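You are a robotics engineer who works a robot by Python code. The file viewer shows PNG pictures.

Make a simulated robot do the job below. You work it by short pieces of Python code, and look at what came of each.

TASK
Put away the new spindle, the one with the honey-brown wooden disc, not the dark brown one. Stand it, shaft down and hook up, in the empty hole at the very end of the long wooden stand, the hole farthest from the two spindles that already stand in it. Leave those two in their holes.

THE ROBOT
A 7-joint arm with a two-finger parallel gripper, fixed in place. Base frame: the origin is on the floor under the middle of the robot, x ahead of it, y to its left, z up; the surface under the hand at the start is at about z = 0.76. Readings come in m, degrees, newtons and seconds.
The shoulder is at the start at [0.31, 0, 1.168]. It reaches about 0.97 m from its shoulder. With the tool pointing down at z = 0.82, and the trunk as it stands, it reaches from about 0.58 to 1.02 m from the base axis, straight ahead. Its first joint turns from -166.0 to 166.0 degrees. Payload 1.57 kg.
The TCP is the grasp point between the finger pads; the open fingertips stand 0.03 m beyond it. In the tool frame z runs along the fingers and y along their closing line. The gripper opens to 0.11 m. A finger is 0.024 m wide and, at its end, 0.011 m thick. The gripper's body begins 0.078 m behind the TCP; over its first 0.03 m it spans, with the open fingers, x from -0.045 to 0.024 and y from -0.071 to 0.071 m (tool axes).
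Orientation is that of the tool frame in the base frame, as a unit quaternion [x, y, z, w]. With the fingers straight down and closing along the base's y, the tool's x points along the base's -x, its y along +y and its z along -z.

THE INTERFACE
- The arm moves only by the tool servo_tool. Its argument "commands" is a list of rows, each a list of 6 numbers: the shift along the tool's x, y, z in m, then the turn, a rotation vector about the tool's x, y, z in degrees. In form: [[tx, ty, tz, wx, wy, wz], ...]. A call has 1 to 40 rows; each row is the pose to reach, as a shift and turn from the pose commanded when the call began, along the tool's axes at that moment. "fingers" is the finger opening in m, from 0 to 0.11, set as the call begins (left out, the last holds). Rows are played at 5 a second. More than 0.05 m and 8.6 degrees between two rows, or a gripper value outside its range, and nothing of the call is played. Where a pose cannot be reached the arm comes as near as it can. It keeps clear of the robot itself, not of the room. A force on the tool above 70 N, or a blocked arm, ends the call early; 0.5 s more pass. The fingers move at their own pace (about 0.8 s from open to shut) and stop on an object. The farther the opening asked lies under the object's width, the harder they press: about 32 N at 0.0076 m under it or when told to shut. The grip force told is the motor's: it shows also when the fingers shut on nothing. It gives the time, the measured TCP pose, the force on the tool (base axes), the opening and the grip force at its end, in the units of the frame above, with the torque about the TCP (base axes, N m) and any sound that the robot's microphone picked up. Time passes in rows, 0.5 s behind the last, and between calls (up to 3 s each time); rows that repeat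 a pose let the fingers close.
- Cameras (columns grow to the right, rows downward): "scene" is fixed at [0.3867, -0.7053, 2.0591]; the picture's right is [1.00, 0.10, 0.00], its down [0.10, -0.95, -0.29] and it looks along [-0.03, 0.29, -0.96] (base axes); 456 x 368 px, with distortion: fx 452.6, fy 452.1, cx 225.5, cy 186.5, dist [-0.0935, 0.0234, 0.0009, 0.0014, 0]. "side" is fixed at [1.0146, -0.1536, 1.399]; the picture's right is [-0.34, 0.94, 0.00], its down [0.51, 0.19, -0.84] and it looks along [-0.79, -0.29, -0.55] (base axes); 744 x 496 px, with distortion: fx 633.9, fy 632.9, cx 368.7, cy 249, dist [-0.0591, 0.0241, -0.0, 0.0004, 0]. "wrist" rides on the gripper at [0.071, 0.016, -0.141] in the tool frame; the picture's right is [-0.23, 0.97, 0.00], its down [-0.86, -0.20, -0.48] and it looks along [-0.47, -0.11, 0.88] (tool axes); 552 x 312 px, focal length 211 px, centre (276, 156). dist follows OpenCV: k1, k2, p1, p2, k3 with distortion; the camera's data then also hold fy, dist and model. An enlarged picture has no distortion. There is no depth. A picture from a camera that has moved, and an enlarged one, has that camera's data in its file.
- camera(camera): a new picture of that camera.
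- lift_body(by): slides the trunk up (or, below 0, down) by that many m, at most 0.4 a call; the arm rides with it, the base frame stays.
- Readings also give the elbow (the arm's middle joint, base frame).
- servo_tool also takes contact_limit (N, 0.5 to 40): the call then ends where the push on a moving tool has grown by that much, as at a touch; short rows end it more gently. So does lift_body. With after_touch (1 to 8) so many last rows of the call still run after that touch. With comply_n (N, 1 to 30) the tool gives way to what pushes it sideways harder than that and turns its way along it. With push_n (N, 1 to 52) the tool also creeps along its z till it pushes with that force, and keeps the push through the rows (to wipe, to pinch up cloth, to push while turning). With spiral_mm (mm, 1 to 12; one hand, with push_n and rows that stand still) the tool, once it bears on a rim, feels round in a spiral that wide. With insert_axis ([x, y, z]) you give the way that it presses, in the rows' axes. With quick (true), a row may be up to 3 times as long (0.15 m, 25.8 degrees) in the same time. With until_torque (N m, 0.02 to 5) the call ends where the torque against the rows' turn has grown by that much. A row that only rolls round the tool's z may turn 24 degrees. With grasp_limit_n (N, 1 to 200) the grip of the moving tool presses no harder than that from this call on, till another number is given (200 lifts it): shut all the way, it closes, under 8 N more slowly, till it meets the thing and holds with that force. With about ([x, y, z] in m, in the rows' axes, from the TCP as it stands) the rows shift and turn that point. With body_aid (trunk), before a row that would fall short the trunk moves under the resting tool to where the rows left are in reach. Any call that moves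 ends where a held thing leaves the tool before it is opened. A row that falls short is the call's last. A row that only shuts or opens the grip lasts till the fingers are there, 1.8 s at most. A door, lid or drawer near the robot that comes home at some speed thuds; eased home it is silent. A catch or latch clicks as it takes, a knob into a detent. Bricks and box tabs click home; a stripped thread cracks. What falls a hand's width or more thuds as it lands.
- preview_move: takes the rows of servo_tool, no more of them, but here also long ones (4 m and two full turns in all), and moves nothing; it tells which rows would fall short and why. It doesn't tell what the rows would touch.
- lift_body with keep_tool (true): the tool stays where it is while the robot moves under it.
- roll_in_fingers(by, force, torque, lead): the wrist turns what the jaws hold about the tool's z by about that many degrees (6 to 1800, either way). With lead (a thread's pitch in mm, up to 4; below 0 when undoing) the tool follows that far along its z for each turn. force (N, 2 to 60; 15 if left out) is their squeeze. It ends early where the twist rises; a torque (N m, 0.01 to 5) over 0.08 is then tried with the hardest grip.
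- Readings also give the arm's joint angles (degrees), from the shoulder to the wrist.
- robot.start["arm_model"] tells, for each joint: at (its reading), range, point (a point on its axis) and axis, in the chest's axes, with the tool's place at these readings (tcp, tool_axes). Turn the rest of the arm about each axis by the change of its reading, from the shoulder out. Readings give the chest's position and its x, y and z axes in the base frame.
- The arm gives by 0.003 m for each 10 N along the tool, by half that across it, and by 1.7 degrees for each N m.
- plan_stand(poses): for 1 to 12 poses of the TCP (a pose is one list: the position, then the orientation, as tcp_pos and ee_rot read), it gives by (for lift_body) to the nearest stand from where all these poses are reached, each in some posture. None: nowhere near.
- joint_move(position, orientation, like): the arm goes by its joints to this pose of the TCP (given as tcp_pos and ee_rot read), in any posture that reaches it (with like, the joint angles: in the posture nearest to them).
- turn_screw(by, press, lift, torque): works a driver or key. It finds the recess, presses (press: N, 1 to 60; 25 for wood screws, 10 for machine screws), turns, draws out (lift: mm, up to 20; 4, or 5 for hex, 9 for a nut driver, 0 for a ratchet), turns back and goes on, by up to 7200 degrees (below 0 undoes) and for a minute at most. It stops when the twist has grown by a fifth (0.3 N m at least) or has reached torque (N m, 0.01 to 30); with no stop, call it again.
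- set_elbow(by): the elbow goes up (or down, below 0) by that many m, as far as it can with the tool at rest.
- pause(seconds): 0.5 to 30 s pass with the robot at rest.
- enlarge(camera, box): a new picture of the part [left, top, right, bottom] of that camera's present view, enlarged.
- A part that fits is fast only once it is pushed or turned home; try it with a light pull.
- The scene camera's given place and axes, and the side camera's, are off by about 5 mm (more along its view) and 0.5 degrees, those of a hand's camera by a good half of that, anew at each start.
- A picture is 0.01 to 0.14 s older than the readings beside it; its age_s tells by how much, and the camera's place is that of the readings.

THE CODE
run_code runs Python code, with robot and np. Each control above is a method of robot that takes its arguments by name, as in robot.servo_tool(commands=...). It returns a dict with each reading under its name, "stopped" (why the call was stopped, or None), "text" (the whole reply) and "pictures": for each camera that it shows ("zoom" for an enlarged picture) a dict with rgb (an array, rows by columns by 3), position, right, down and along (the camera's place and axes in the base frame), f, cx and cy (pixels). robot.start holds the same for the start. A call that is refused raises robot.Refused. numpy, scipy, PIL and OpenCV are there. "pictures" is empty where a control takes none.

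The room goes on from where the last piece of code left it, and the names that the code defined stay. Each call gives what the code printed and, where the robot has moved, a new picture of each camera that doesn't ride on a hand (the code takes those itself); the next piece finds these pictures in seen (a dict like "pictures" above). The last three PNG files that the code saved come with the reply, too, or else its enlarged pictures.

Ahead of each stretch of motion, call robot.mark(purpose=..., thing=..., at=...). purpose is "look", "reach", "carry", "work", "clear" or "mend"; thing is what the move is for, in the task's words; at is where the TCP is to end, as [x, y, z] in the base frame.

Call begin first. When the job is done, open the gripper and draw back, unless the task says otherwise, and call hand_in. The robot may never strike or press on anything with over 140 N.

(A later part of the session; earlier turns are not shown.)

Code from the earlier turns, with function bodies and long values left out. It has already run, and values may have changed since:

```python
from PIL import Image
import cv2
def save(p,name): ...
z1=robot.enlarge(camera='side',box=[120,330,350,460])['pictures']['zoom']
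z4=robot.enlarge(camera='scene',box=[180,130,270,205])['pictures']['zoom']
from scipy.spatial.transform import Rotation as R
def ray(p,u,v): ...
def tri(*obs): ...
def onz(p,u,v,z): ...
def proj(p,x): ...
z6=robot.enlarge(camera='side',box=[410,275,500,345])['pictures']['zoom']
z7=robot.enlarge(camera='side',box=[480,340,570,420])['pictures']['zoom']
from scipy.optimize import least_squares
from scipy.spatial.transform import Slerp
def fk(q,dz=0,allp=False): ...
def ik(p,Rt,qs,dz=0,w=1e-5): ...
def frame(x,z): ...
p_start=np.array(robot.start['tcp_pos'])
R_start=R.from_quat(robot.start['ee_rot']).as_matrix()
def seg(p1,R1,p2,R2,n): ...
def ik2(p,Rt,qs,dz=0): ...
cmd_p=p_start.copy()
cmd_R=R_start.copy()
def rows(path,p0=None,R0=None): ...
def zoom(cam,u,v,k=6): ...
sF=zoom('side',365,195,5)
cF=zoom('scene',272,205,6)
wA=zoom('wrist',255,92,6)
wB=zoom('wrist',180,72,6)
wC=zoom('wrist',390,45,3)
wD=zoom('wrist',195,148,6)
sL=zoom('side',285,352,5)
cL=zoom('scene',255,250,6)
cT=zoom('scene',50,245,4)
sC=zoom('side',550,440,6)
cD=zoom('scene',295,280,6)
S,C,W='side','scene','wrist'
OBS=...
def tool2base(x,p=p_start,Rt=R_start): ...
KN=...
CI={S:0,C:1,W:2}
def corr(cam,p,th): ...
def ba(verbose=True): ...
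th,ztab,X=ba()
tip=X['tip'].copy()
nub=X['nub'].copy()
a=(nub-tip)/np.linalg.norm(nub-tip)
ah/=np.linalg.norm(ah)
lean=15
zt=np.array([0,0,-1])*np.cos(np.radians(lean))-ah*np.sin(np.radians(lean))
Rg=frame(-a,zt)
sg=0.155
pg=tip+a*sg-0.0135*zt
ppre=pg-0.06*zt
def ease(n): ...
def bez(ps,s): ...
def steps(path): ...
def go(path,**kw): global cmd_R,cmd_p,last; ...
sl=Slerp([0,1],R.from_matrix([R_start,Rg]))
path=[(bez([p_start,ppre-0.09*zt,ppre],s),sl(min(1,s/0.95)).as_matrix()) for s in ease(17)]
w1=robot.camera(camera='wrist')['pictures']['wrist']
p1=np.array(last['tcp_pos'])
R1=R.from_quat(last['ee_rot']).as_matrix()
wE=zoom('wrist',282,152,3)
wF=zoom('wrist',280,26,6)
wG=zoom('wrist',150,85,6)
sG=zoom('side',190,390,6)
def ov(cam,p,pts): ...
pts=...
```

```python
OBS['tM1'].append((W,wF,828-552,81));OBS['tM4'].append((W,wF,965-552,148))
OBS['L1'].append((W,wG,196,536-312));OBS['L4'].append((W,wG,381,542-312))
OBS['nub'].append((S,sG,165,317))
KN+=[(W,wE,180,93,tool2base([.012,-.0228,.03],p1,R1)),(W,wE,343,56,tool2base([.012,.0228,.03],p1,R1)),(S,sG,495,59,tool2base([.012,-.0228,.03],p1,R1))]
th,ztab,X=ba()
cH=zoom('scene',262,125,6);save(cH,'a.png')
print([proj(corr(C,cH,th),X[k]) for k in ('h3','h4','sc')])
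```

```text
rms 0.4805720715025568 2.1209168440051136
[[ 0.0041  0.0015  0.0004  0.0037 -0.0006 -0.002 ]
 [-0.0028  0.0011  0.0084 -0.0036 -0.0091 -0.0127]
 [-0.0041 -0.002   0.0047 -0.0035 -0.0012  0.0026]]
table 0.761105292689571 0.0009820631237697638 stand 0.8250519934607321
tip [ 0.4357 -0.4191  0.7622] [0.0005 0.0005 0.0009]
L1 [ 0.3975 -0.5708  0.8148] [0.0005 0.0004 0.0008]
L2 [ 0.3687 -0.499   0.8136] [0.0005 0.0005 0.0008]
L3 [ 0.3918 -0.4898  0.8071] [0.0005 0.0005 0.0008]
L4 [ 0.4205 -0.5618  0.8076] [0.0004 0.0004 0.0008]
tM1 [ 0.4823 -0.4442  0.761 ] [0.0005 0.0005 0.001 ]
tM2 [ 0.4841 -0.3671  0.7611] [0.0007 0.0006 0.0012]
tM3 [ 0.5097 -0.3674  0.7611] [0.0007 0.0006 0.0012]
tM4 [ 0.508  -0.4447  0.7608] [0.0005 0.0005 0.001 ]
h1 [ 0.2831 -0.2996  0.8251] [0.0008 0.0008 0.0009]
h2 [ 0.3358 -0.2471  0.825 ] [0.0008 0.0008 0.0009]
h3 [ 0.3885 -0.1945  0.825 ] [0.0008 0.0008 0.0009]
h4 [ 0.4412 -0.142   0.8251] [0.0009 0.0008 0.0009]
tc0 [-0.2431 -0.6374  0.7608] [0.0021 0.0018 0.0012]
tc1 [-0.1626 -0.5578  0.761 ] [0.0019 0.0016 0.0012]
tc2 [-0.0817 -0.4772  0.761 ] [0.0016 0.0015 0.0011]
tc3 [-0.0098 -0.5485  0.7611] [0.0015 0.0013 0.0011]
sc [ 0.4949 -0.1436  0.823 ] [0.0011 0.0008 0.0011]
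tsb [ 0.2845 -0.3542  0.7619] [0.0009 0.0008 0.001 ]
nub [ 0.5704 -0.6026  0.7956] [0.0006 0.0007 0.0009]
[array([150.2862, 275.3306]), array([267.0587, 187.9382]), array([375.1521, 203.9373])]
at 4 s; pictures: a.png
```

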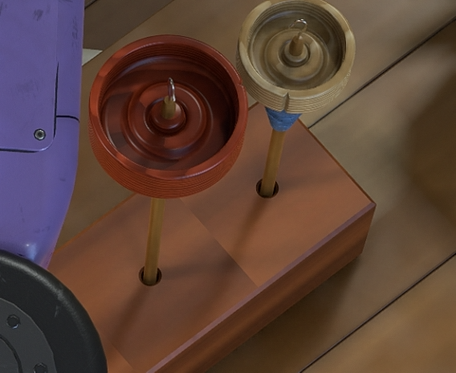

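```python
OBS['h3'].append((C,cH,150,275));OBS['h4'].append((C,cH,267,187.5));OBS['sc'].append((C,cH,376,204))
th,ztab,X=ba(False)
tip=X['tip'].copy();tip[2]=0.7628;nub=X['nub'].copy();a=(nub-tip)/np.linalg.norm(nub-tip);hole=X['h1'].copy()
ah=np.array([a[0],a[1],0]);ah/=np.linalg.norm(ah)
zt=np.array([0,0,-1])*np.cos(np.radians(lean))-ah*np.sin(np.radians(lean))
Rg=frame(-a,zt);pg=tip+a*sg-0.0138*zt
print(pg,(pg+Rg@[-.012,0,.03])[2])
robot.mark(purpose='reach',thing='the new spindle with the honey-brown disc',at=[float(v) for v in pg])
c0=cmd_p.copy()
r=go([(c0+(pg-c0)*s,Rg) for s in ease(7)])
if r['stopped'] is None and np.linalg.norm(r['contact_force'])<4:
    r=go([(pg,Rg)],fingers=0.0)
    pG=np.array(r['tcp_pos']);RG=R.from_quat(r['ee_rot']).as_matrix()
wH=zoom('wrist',276,110,2);save(wH,'a.png')
sH=zoom('side',235,395,3.5);save(sH,'b.png')
```

```text
[ 0.5286 -0.5457  0.7983] 0.7661901234667963
clock: 6.1
tcp_pos: [0.5278, -0.5438, 0.8002]
ee_rot: [0.45, 0.883, 0.058, -0.118]
contact_force: [0.0, -0.6, 0.3]
moment: [-0.02, -0.01, 0.01]
opening: 0.0445
gripper_force: 0.0
joint angles: [95.5, 81.6, -98.9, 60.8, 91.9, -92.5, 19.9]
elbow: [0.3114, -0.3804, 1.1083]
joints allow a turn about the tool's z of: [150.0, -190.0]
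trunk travel left (down, up): [-0.343, 0.267]
chest position: [0.3099, 0.0001, 1.1681]
chest axes: [[1.0, 0.0, -0.0004], [0.0, 1.0, 0.0011], [0.0004, -0.0011, 1.0]]
clock: 7.1
tcp_pos: [0.5281, -0.5455, 0.8011]
ee_rot: [0.448, 0.884, 0.058, -0.119]
contact_force: [-0.5, -0.3, 2.1]
mean force: [-0.27, 0.06, 0.3]
moment: [-0.1, -0.05, -0.01]
opening: 0.0051
gripper_force: 31.9
joint angles: [95.3, 81.7, -98.8, 60.5, 91.9, -92.6, 19.4]
elbow: [0.3125, -0.3802, 1.109]
joints allow a turn about the tool's z of: [150.0, -190.0]
trunk travel left (down, up): [-0.343, 0.267]
chest position: [0.3099, 0.0001, 1.1681]
chest axes: [[1.0, 0.0, -0.0003], [0.0, 1.0, 0.001], [0.0003, -0.001, 1.0]]
at 7 s; pictures: scene, side, a.png, b.png
```

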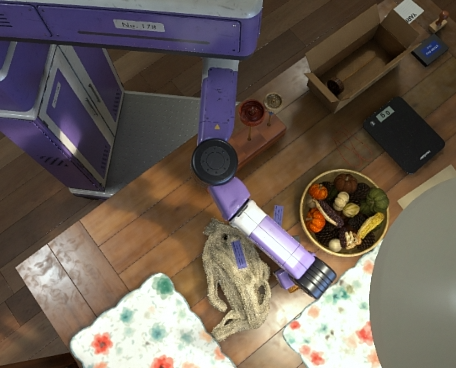

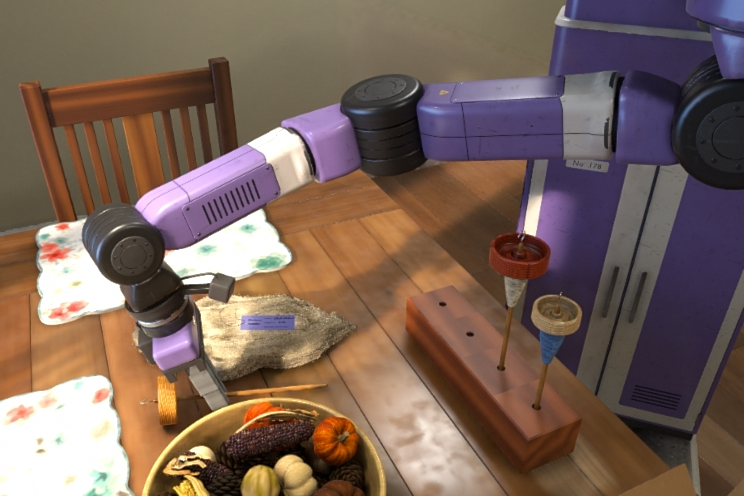

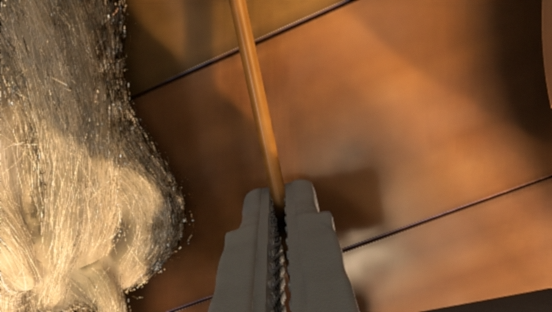

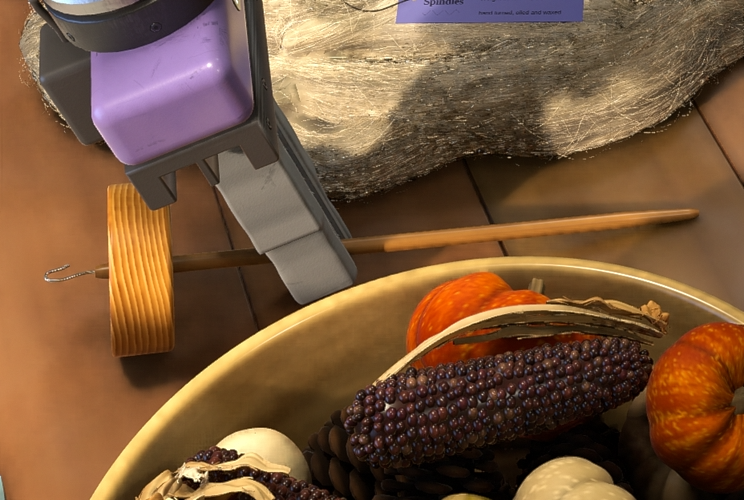

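```python
print(proj(corr(S,sH,th),tip),proj(corr(S,sH,th),nub))
tipT=RG.T@(tip-pG);nubT=RG.T@(nub-pG);print(tipT,nubT)
tipT[1]=0;nubT[1]=0
aT=(nubT-tipT)/np.linalg.norm(nubT-tipT)
def Rfin(yaw,aT):
    h=np.array([np.cos(np.radians(yaw)),np.sin(np.radians(yaw)),0])
    return frame(h,[0,0,1])@frame([0,0,1],aT).T,h
def sm(x):
    x=np.clip(x,0,1);return x*x*(3-2*x)
def trap(t,t0,t1,ra=0.25):
    tt=np.linspace(0,1,401);v=np.minimum(1,np.minimum(tt,1-tt)/ra);c=np.cumsum(v);c=(c-c[0])/(c[-1]-c[0])
    return float(np.interp((t-t0)/(t1-t0),tt,c))
def carry(yaw,n=32):
    Rf,h=Rfin(yaw,aT)
    pf=hole+[0,0,0.022]-Rf@tipT
    sl=Slerp([0,1],R.from_matrix([cmd_R,Rf]))
    return [(bez([cmd_p,cmd_p+[0,0,0.22],pf+[0.04,-0.05,0.07],pf],trap(t,0,1,.3)),sl(trap(t,0.1,0.97,0.2)).as_matrix()) for t in np.linspace(0,1,n+1)[1:]],pf,Rf,h
for yaw in (48,55,62):
    path,pf,Rf,h=carry(yaw)
    ext=[(pf-[0,0,.04],Rf),(pf-[0,0,.08],Rf),(pf-[0,0,.08]-0.04*Rf[:,2],Rf),(pf-[0,0,.08]-0.08*Rf[:,2],Rf),(pf-[0,0,.08]-0.14*Rf[:,2],Rf)]
    print(yaw,pf,steps(path),robot.preview_move(commands=rows(path+ext))['text'])
path,pf,Rf,h=carry(52)
q=np.array(last['joint angles'])
for p,Rt in path[1::2]:
    q,e=ik2(p,Rt,q);pts=fk(q,0,True)[2]
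    print('tcp',p.round(3),'tip',(p+Rt@tipT).round(3),'cam z',round((p+Rt@[.071,.016,-.141])[2],3),'elbow',pts[3].round(2),'wrist',pts[5].round(2),q.round(),round(e,4))
```

```text
[700.5427 211.5968] [ 98.2832 271.0902]
[0.141  0.0004 0.078 ] [-0.07    0.0004 -0.0134]
48 [ 0.2728 -0.3112  1.0075] (np.float64(0.024001026055814688), np.float64(5.5177407583938365)) every row is in reach
55 [ 0.2742 -0.3124  1.0075] (np.float64(0.023940569901865126), np.float64(5.730611580431645)) every row is in reach
62 [ 0.2759 -0.3134  1.0075] (np.float64(0.023881117157362713), np.float64(5.948491291292341)) would fall short: row 37 (row 37: joint 5, 6 at its end (1 is at the shoulder); short by 0.006 m and 0.0 degrees; another posture of the arm reaches the last pose; with body_aid the robot looks for a place from which the rows are in reach)
tcp [ 0.529 -0.546  0.805] tip [ 0.436 -0.42   0.766] cam z 0.959 elbow [ 0.31 -0.38  1.11] wrist [ 0.57 -0.6   1.04] [ 95.  82. -99.  60.  92. -93.  19.] 0.0
tcp [ 0.528 -0.545  0.823] tip [ 0.435 -0.419  0.783] cam z 0.977 elbow [ 0.31 -0.38  1.12] wrist [ 0.56 -0.6   1.06] [ 96.  83. -98.  62.  93. -94.  20.] 0.0
tcp [ 0.524 -0.542  0.851] tip [ 0.428 -0.42   0.807] cam z 1.005 elbow [ 0.29 -0.38  1.13] wrist [ 0.55 -0.59  1.09] [ 99.  85. -96.  67.  94. -94.  19.] 0.0
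tcp [ 0.515 -0.534  0.887] tip [ 0.413 -0.422  0.833] cam z 1.038 elbow [ 0.25 -0.38  1.15] wrist [ 0.52 -0.58  1.12] [105.  87. -92.  74.  96. -94.  15.] 0.0
tcp [ 0.498 -0.52   0.927] tip [ 0.391 -0.421  0.858] cam z 1.071 elbow [ 0.2  -0.37  1.15] wrist [ 0.48 -0.57  1.16] [112.  87. -87.  83.  99. -94.   8.] 0.0
tcp [ 0.474 -0.499  0.962] tip [ 0.366 -0.415  0.877] cam z 1.097 elbow [ 0.15 -0.35  1.15] wrist [ 0.43 -0.55  1.2 ] [120.  87. -82.  90. 103. -94.   0.] 0.0
tcp [ 0.446 -0.474  0.991] tip [ 0.341 -0.405  0.89 ] cam z 1.112 elbow [ 0.11 -0.33  1.14] wrist [ 0.37 -0.53  1.21] [127.  85. -77.  96. 107. -95.  -9.] 0.0
tcp [ 0.415 -0.447  1.012] tip [ 0.318 -0.392  0.897] cam z 1.117 elbow [ 0.08 -0.3   1.12] wrist [ 0.32 -0.52  1.22] [133.  82. -73. 101. 112. -96. -18.] 0.0
tcp [ 0.384 -0.419  1.026] tip [ 0.297 -0.376  0.897] cam z 1.113 elbow [ 0.05 -0.27  1.11] wrist [ 0.27 -0.5   1.22] [140.  79. -71. 104. 118. -99. -28.] 0.0
tcp [ 0.353 -0.39   1.034] tip [ 0.281 -0.359  0.893] cam z 1.102 elbow [ 0.02 -0.24  1.09] wrist [ 0.22 -0.49  1.21] [ 145.   76.  -70.  105.  124. -101.  -39.] 0.0
tcp [ 0.324 -0.364  1.035] tip [ 0.269 -0.341  0.885] cam z 1.083 elbow [ 0.01 -0.22  1.07] wrist [ 0.18 -0.48  1.19] [ 150.   73.  -70.  106.  129. -105.  -50.] 0.0
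tcp [ 0.301 -0.342  1.03 ] tip [ 0.266 -0.325  0.874] cam z 1.058 elbow [ 0.   -0.2   1.05] wrist [ 0.16 -0.48  1.17] [ 153.   70.  -71.  105.  133. -109.  -60.] 0.0
tcp [ 0.287 -0.327  1.022] tip [ 0.272 -0.314  0.862] cam z 1.032 elbow [ 0.   -0.19  1.04] wrist [ 0.14 -0.48  1.14] [ 154.   69.  -74.  103.  137. -112.  -71.] 0.0
tcp [ 0.279 -0.318  1.015] tip [ 0.279 -0.306  0.854] cam z 1.012 elbow [ 0.   -0.19  1.04] wrist [ 0.14 -0.49  1.12] [ 155.   69.  -77.  101.  140. -114.  -80.] 0.0
tcp [ 0.275 -0.313  1.009] tip [ 0.283 -0.301  0.849] cam z 1.001 elbow [-0.   -0.18  1.04] wrist [ 0.14 -0.49  1.11] [ 156.   70.  -80.  100.  141. -114.  -86.] 0.0
tcp [ 0.274 -0.312  1.007] tip [ 0.283 -0.3    0.847] cam z 0.998 elbow [-0.01 -0.18  1.06] wrist [ 0.14 -0.49  1.1 ] [ 156.   73.  -83.  100.  142. -112.  -89.] 0.0
at 7 s; pictures: scene, side
```

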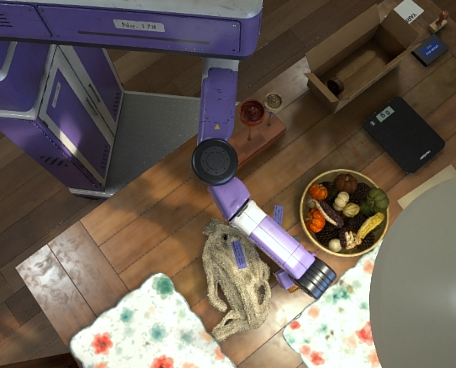

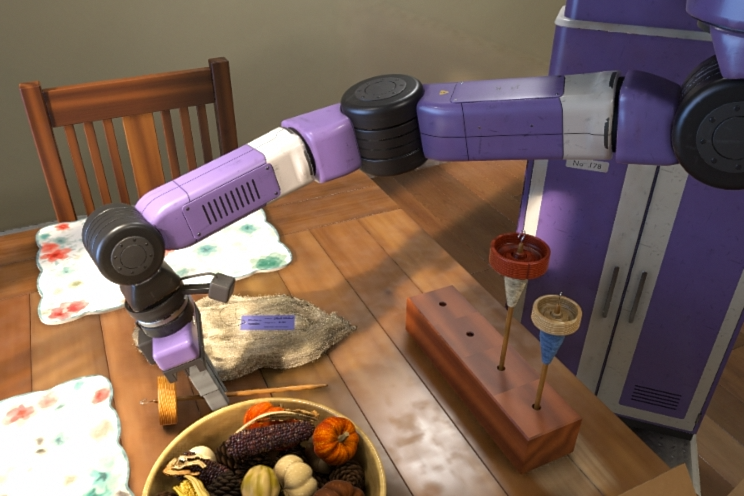

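```python
path,pf,Rf,h=carry(50,30)
print(steps(path))
robot.mark(purpose='carry',thing='the new spindle, to the empty hole at the very end of the stand',at=[float(v) for v in pf-[0,0,0.07]])
r=go(path)
print(cmd_p,R.from_matrix(cmd_R).as_quat())
p2=np.array(r['tcp_pos']);R2=R.from_quat(r['ee_rot']).as_matrix()
sI=zoom('side',445,292,6);sJ=zoom('side',450,225,2.6);cI=zoom('scene',210,165,6);wI=zoom('wrist',276,78,2)
save(sI,'a.png');save(sJ,'b.png')
im=np.zeros((373,456+552,3),np.uint8);im[:,:456]=cI['rgb'];im[:312,456:]=wI['rgb'];Image.fromarray(im).save('c.png')
for c,p in ((S,sI),(S,sJ),(C,cI)): print([proj(corr(c,p,th),x).round(1) for x in (p2+R2@tipT,p2+R2@nubT,hole)])
```

```text
(np.float64(0.025696507665492658), np.float64(5.949873228316613))
clock: 14.2
tcp_pos: [0.2718, -0.3108, 1.0095]
ee_rot: [-0.351, 0.76, 0.232, 0.496]
contact_force: [-0.3, -0.7, 0.0]
moment: [-0.06, 0.01, 0.02]
opening: 0.0051
gripper_force: 32.2
joint angles: [157.2, 71.0, -81.2, 101.0, 141.7, -112.3, -86.2]
elbow: [-0.0093, -0.1745, 1.049]
joints allow a turn about the tool's z of: [120.0, -90.0]
trunk travel left (down, up): [-0.343, 0.267]
chest position: [0.3103, -0.0007, 1.1675]
chest axes: [[1.0, 0.0, 0.0], [0.0, 1.0, 0.0006], [0.0, -0.0006, 1.0]]
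[ 0.2732 -0.3116  1.0075] [-0.3533  0.7576  0.2319  0.4974]
[array([368.9, 241.7]), array([ 440., -639.]), array([357.2, 324.6])]
[array([357.5, 420.2]), array([388.1,  40.9]), array([352.4, 455.9])]
[array([214.5, 196.7]), array([192.4,   3.5]), array([221., 215.])]
at 14 s; pictures: scene, side, a.png, b.png, c.png
```

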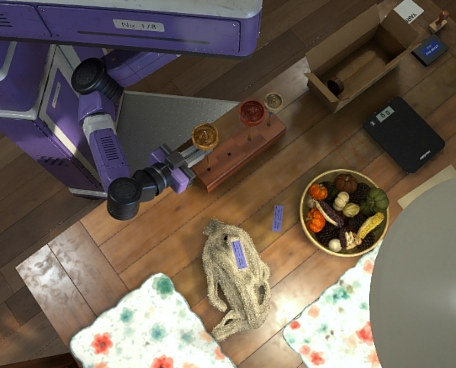

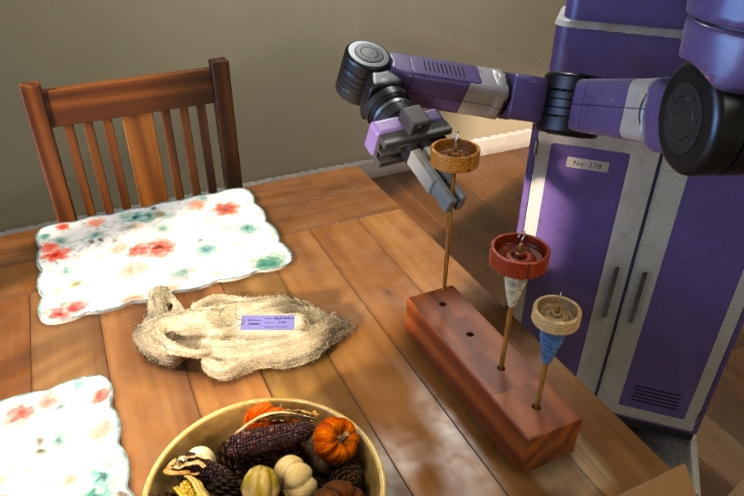

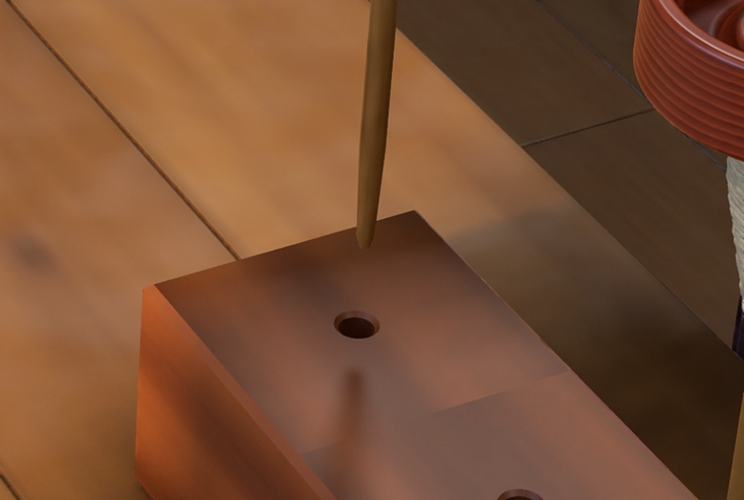

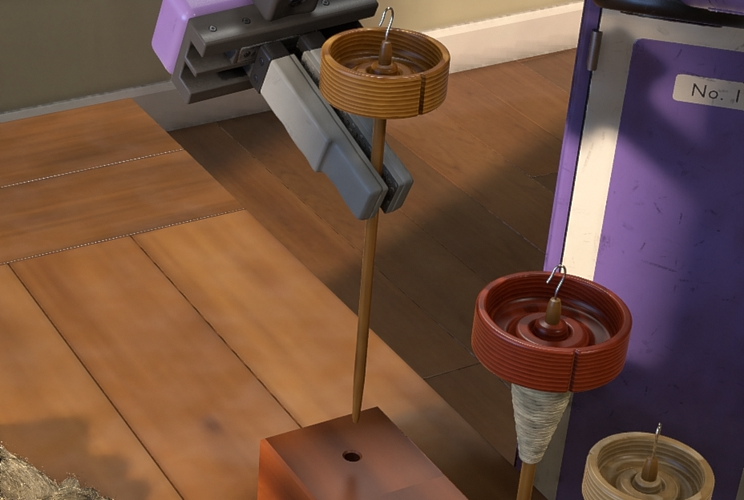

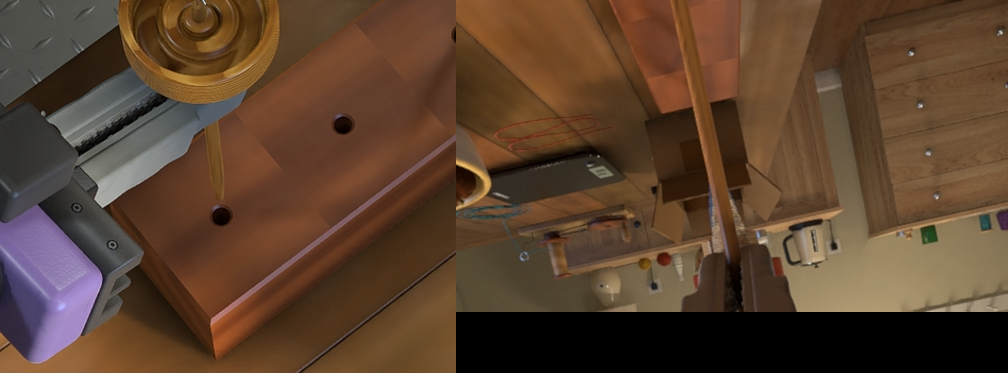

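```python
def crop(p,u,v,r=40,k=8,g=1.0):
    im=p['rgb'][v-r:v+r,u-r:u+r].astype(float)*g
    return cv2.resize(np.clip(im,0,255).astype(np.uint8),None,fx=k,fy=k,interpolation=cv2.INTER_CUBIC)
cJ=zoom('scene',206,145,6)
u,v=proj(corr(C,cJ,th),p2+R2@nubT).round().astype(int);print(u,v)
Image.fromarray(np.hstack([crop(cI,220,200,30,8,1.7),crop(sI,360,290,60,4,1.7),crop(cJ,u,v,30,8,1.5)])).save('a.png')
```

```text
217 124
at 14 s; pictures: a.png
```

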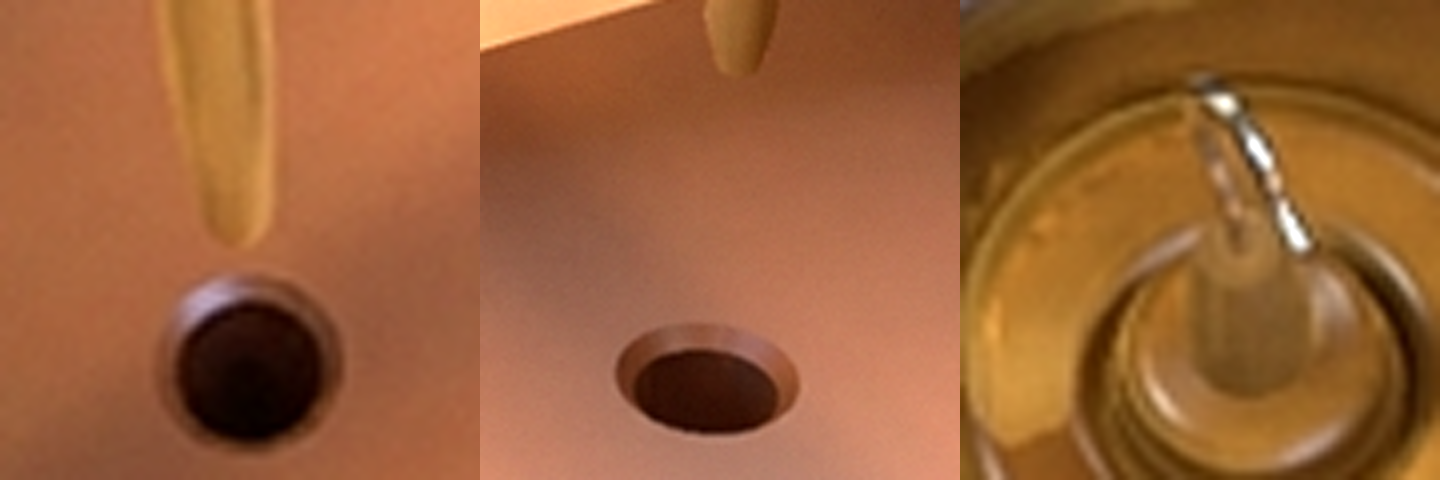

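```python
def tr2(sp,su,sv,cp,cu,cv_): return tri((corr(S,sp,th),su,sv),(corr(C,cp,th),cu,cv_))
T=tr2(sI,300+(738-480)/4,230+64/4,cI,190+235/8,170+226/8)
H=tr2(sI,300+(707-480)/4,230+378/4,cI,190+250/8,170+362/8)
N=tr2(sJ,387,42,cJ,187+(1238-960)/8,94+243/8)
print(T,H,N);d=N[0]-T[0];print('offset',H[0]-T[0],'len',np.linalg.norm(d),'tilt deg',np.degrees(d[:2]/d[2]))
print('pred',p2+R2@tipT,p2+R2@nubT)
print('hole dia',145/8/cI['f']*1.30,'chamfer',190/8/cI['f']*1.30)
```

```text
(array([ 0.2833, -0.2994,  0.8492]), [0.0, 0.0]) (array([ 0.2832, -0.2997,  0.8252]), [0.0, 0.0]) (array([ 0.2841, -0.299 ,  1.0792]), [0.0, 0.0])
offset [-0.     -0.0003 -0.0241] len 0.22997883089575816 tilt deg [0.2092 0.0989]
pred [ 0.2809 -0.2989  0.849 ] [ 0.2822 -0.299   1.079 ]
hole dia 0.00870139222275564 chamfer 0.011401824291886702
at 14 s; pictures: none, as the robot has not moved
```

```python
print('red nub',tr2(sJ,555,300,cH,170,103),'pale nub',tr2(sJ,651,457,cH,297,41))
c0=cmd_p+np.array([0,-0.0003,0])
dzs=list(np.arange(0.005,0.0551,0.005))+[0.059,0.062]+list(np.arange(0.064,0.0865,0.002))
path=[(c0-[0,0,d],cmd_R.copy()) for d in dzs];Rins=cmd_R.copy()
robot.mark(purpose='carry',thing='the new spindle, shaft down into the end hole of the stand',at=[float(v) for v in c0-[0,0,0.072]])
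r=go(path,contact_limit=4)
p3=np.array(r['tcp_pos']);R3=R.from_quat(r['ee_rot']).as_matrix();print('moved',p3-p2,'depth',p2[2]-p3[2]-0.0241)
sK=zoom('side',445,292,6);sM=zoom('side',470,255,2.6);cK=zoom('scene',210,160,6)
save(sK,'a.png');save(sM,'b.png');save(cK,'c.png')
```

```text
red nub (array([ 0.3881, -0.1947,  1.0155]), [0.0005, 0.0005]) pale nub (array([ 0.4407, -0.1424,  0.9813]), [0.0002, 0.0002])
clock: 19.5
tcp_pos: [0.2725, -0.3115, 0.9299]
ee_rot: [-0.352, 0.759, 0.232, 0.496]
contact_force: [-0.8, -1.0, 0.7]
moment: [0.0, 0.09, 0.02]
opening: 0.0051
gripper_force: 32.3
joint angles: [157.7, 73.3, -95.1, 97.5, 137.2, -106.2, -100.2]
elbow: [-0.0135, -0.1714, 1.057]
joints allow a turn about the tool's z of: [300.0, -80.0]
trunk travel left (down, up): [-0.343, 0.267]
chest position: [0.3103, -0.0007, 1.1674]
chest axes: [[1.0, 0.0, 0.0001], [0.0, 1.0, 0.0006], [-0.0001, -0.0006, 1.0]]
stopped in row 24: the force on the tool changed by as much as was asked; the commanded pose now lies on the row's line, as far along as the tool got
moved [ 0.0007 -0.0007 -0.0796] depth 0.05550000000000012
at 19 s; pictures: scene, side, a.png, b.png, c.png
```

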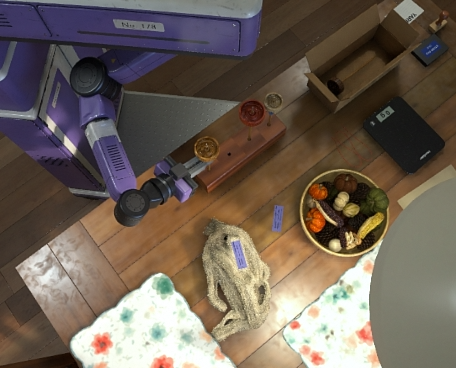

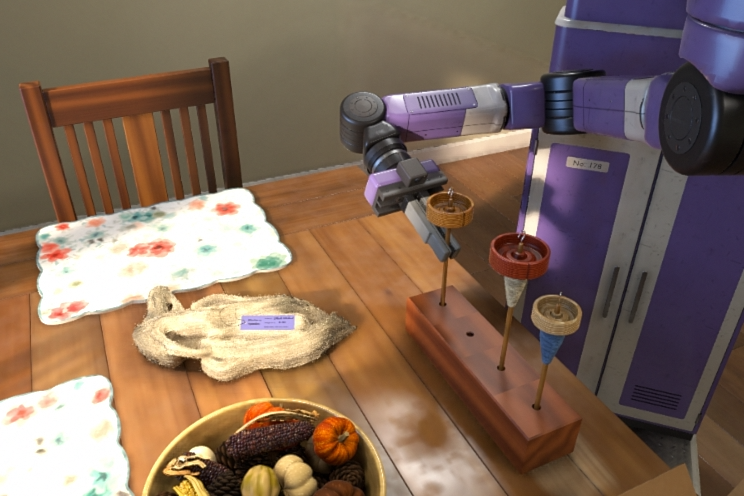

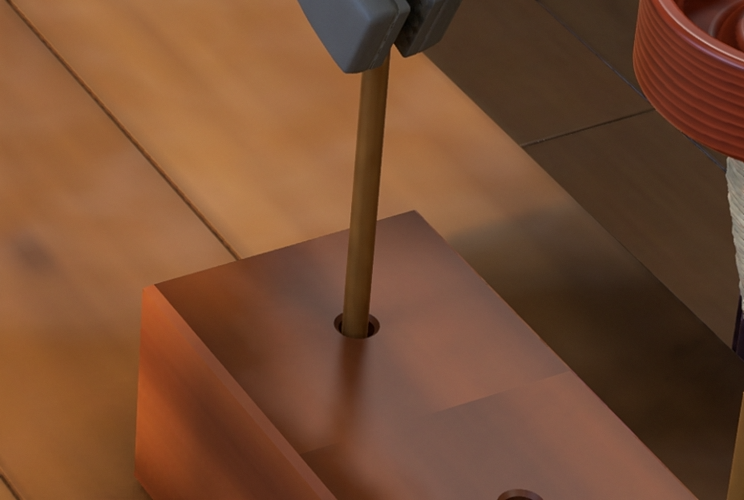

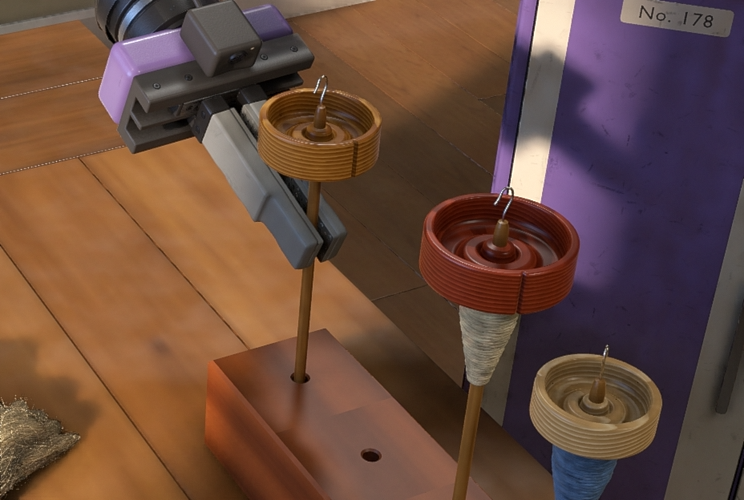

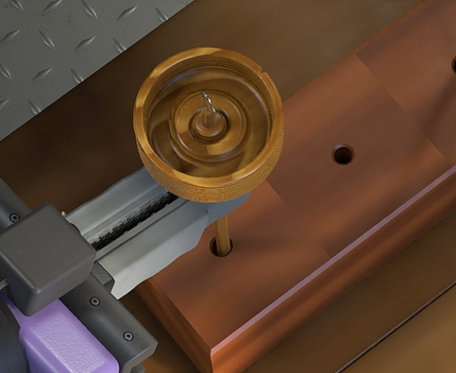

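```python
c0=cmd_p.copy();Rc=cmd_R.copy()
pe=c0-0.12*Rc[:,2]+[0,0,0.02]
path=[(c0,Rc)]*2+[(bez([c0,c0-0.09*Rc[:,2],pe],s),Rc) for s in ease(10)]
pv=robot.preview_move(commands=rows(path))['text'];print(pv)
if 'every row' in pv:
    robot.mark(purpose='clear',thing='the new spindle standing in the end hole',at=[float(v) for v in pe])
    r=go(path,fingers=0.06)
    sN=zoom('side',485,320,1.7);cN=zoom('scene',238,140,3);save(sN,'a.png');save(cN,'b.png')
    sO=zoom('side',450,205,6);cO=zoom('scene',210,160,6)
    im=np.zeros((500,744+456,3),np.uint8);im[:,:744]=sO['rgb'];im[:373,744:]=cO['rgb'];Image.fromarray(im).save('c.png')
```

```text
every row is in reach
clock: 23.4
tcp_pos: [0.2022, -0.3939, 0.9975]
ee_rot: [-0.352, 0.759, 0.234, 0.496]
contact_force: [-0.1, -0.3, 0.1]
moment: [0.02, -0.01, 0.0]
opening: 0.0598
gripper_force: 0.0
joint angles: [147.8, 90.5, -102.5, 73.8, 150.6, -115.3, -116.6]
elbow: [0.0048, -0.233, 1.1608]
joints allow a turn about the tool's z of: [300.0, -50.0]
trunk travel left (down, up): [-0.343, 0.267]
chest position: [0.3089, -0.0008, 1.1664]
chest axes: [[1.0, 0.0, 0.0001], [0.0, 1.0, 0.0008], [-0.0001, -0.0008, 1.0]]
at 23 s; pictures: scene, side, a.png, b.png, c.png
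```

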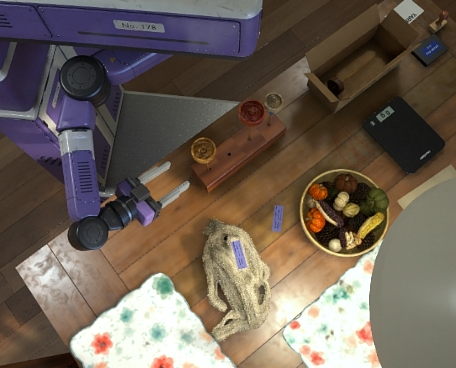

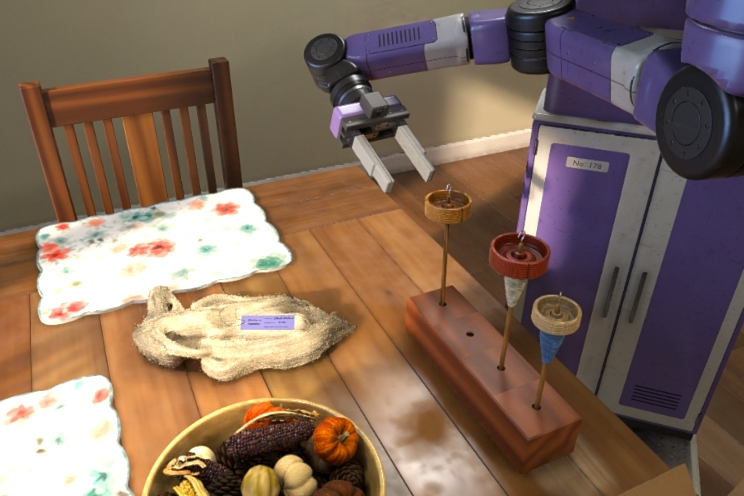

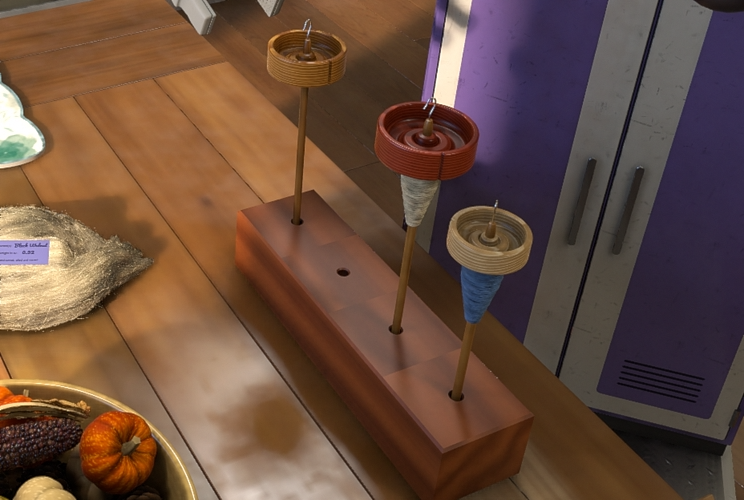

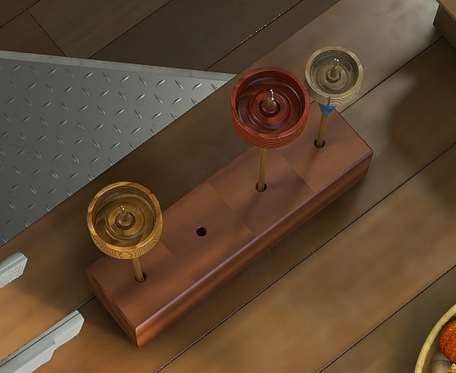

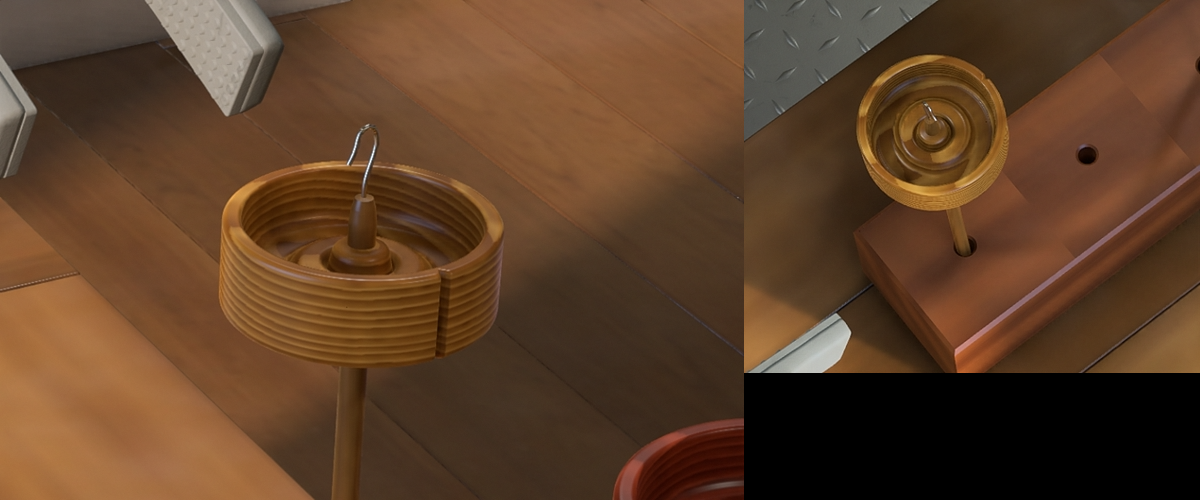

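```python
N2=tr2(sO,363.5,198,cO,932-744,121);print(N2)
d=N2[0]-H[0];print('lean deg',np.degrees(np.arctan(np.linalg.norm(d[:2])/d[2])),'depth',0.230-np.linalg.norm(d))
```

```text
(array([ 0.2771, -0.3049,  1.0009]), [0.0003, 0.0003])
lean deg 2.6265473159502113 depth 0.05409359328838004
at 23 s; pictures: none, as the robot has not moved
```

Request:
hand_in()

```text
Handed in.
```

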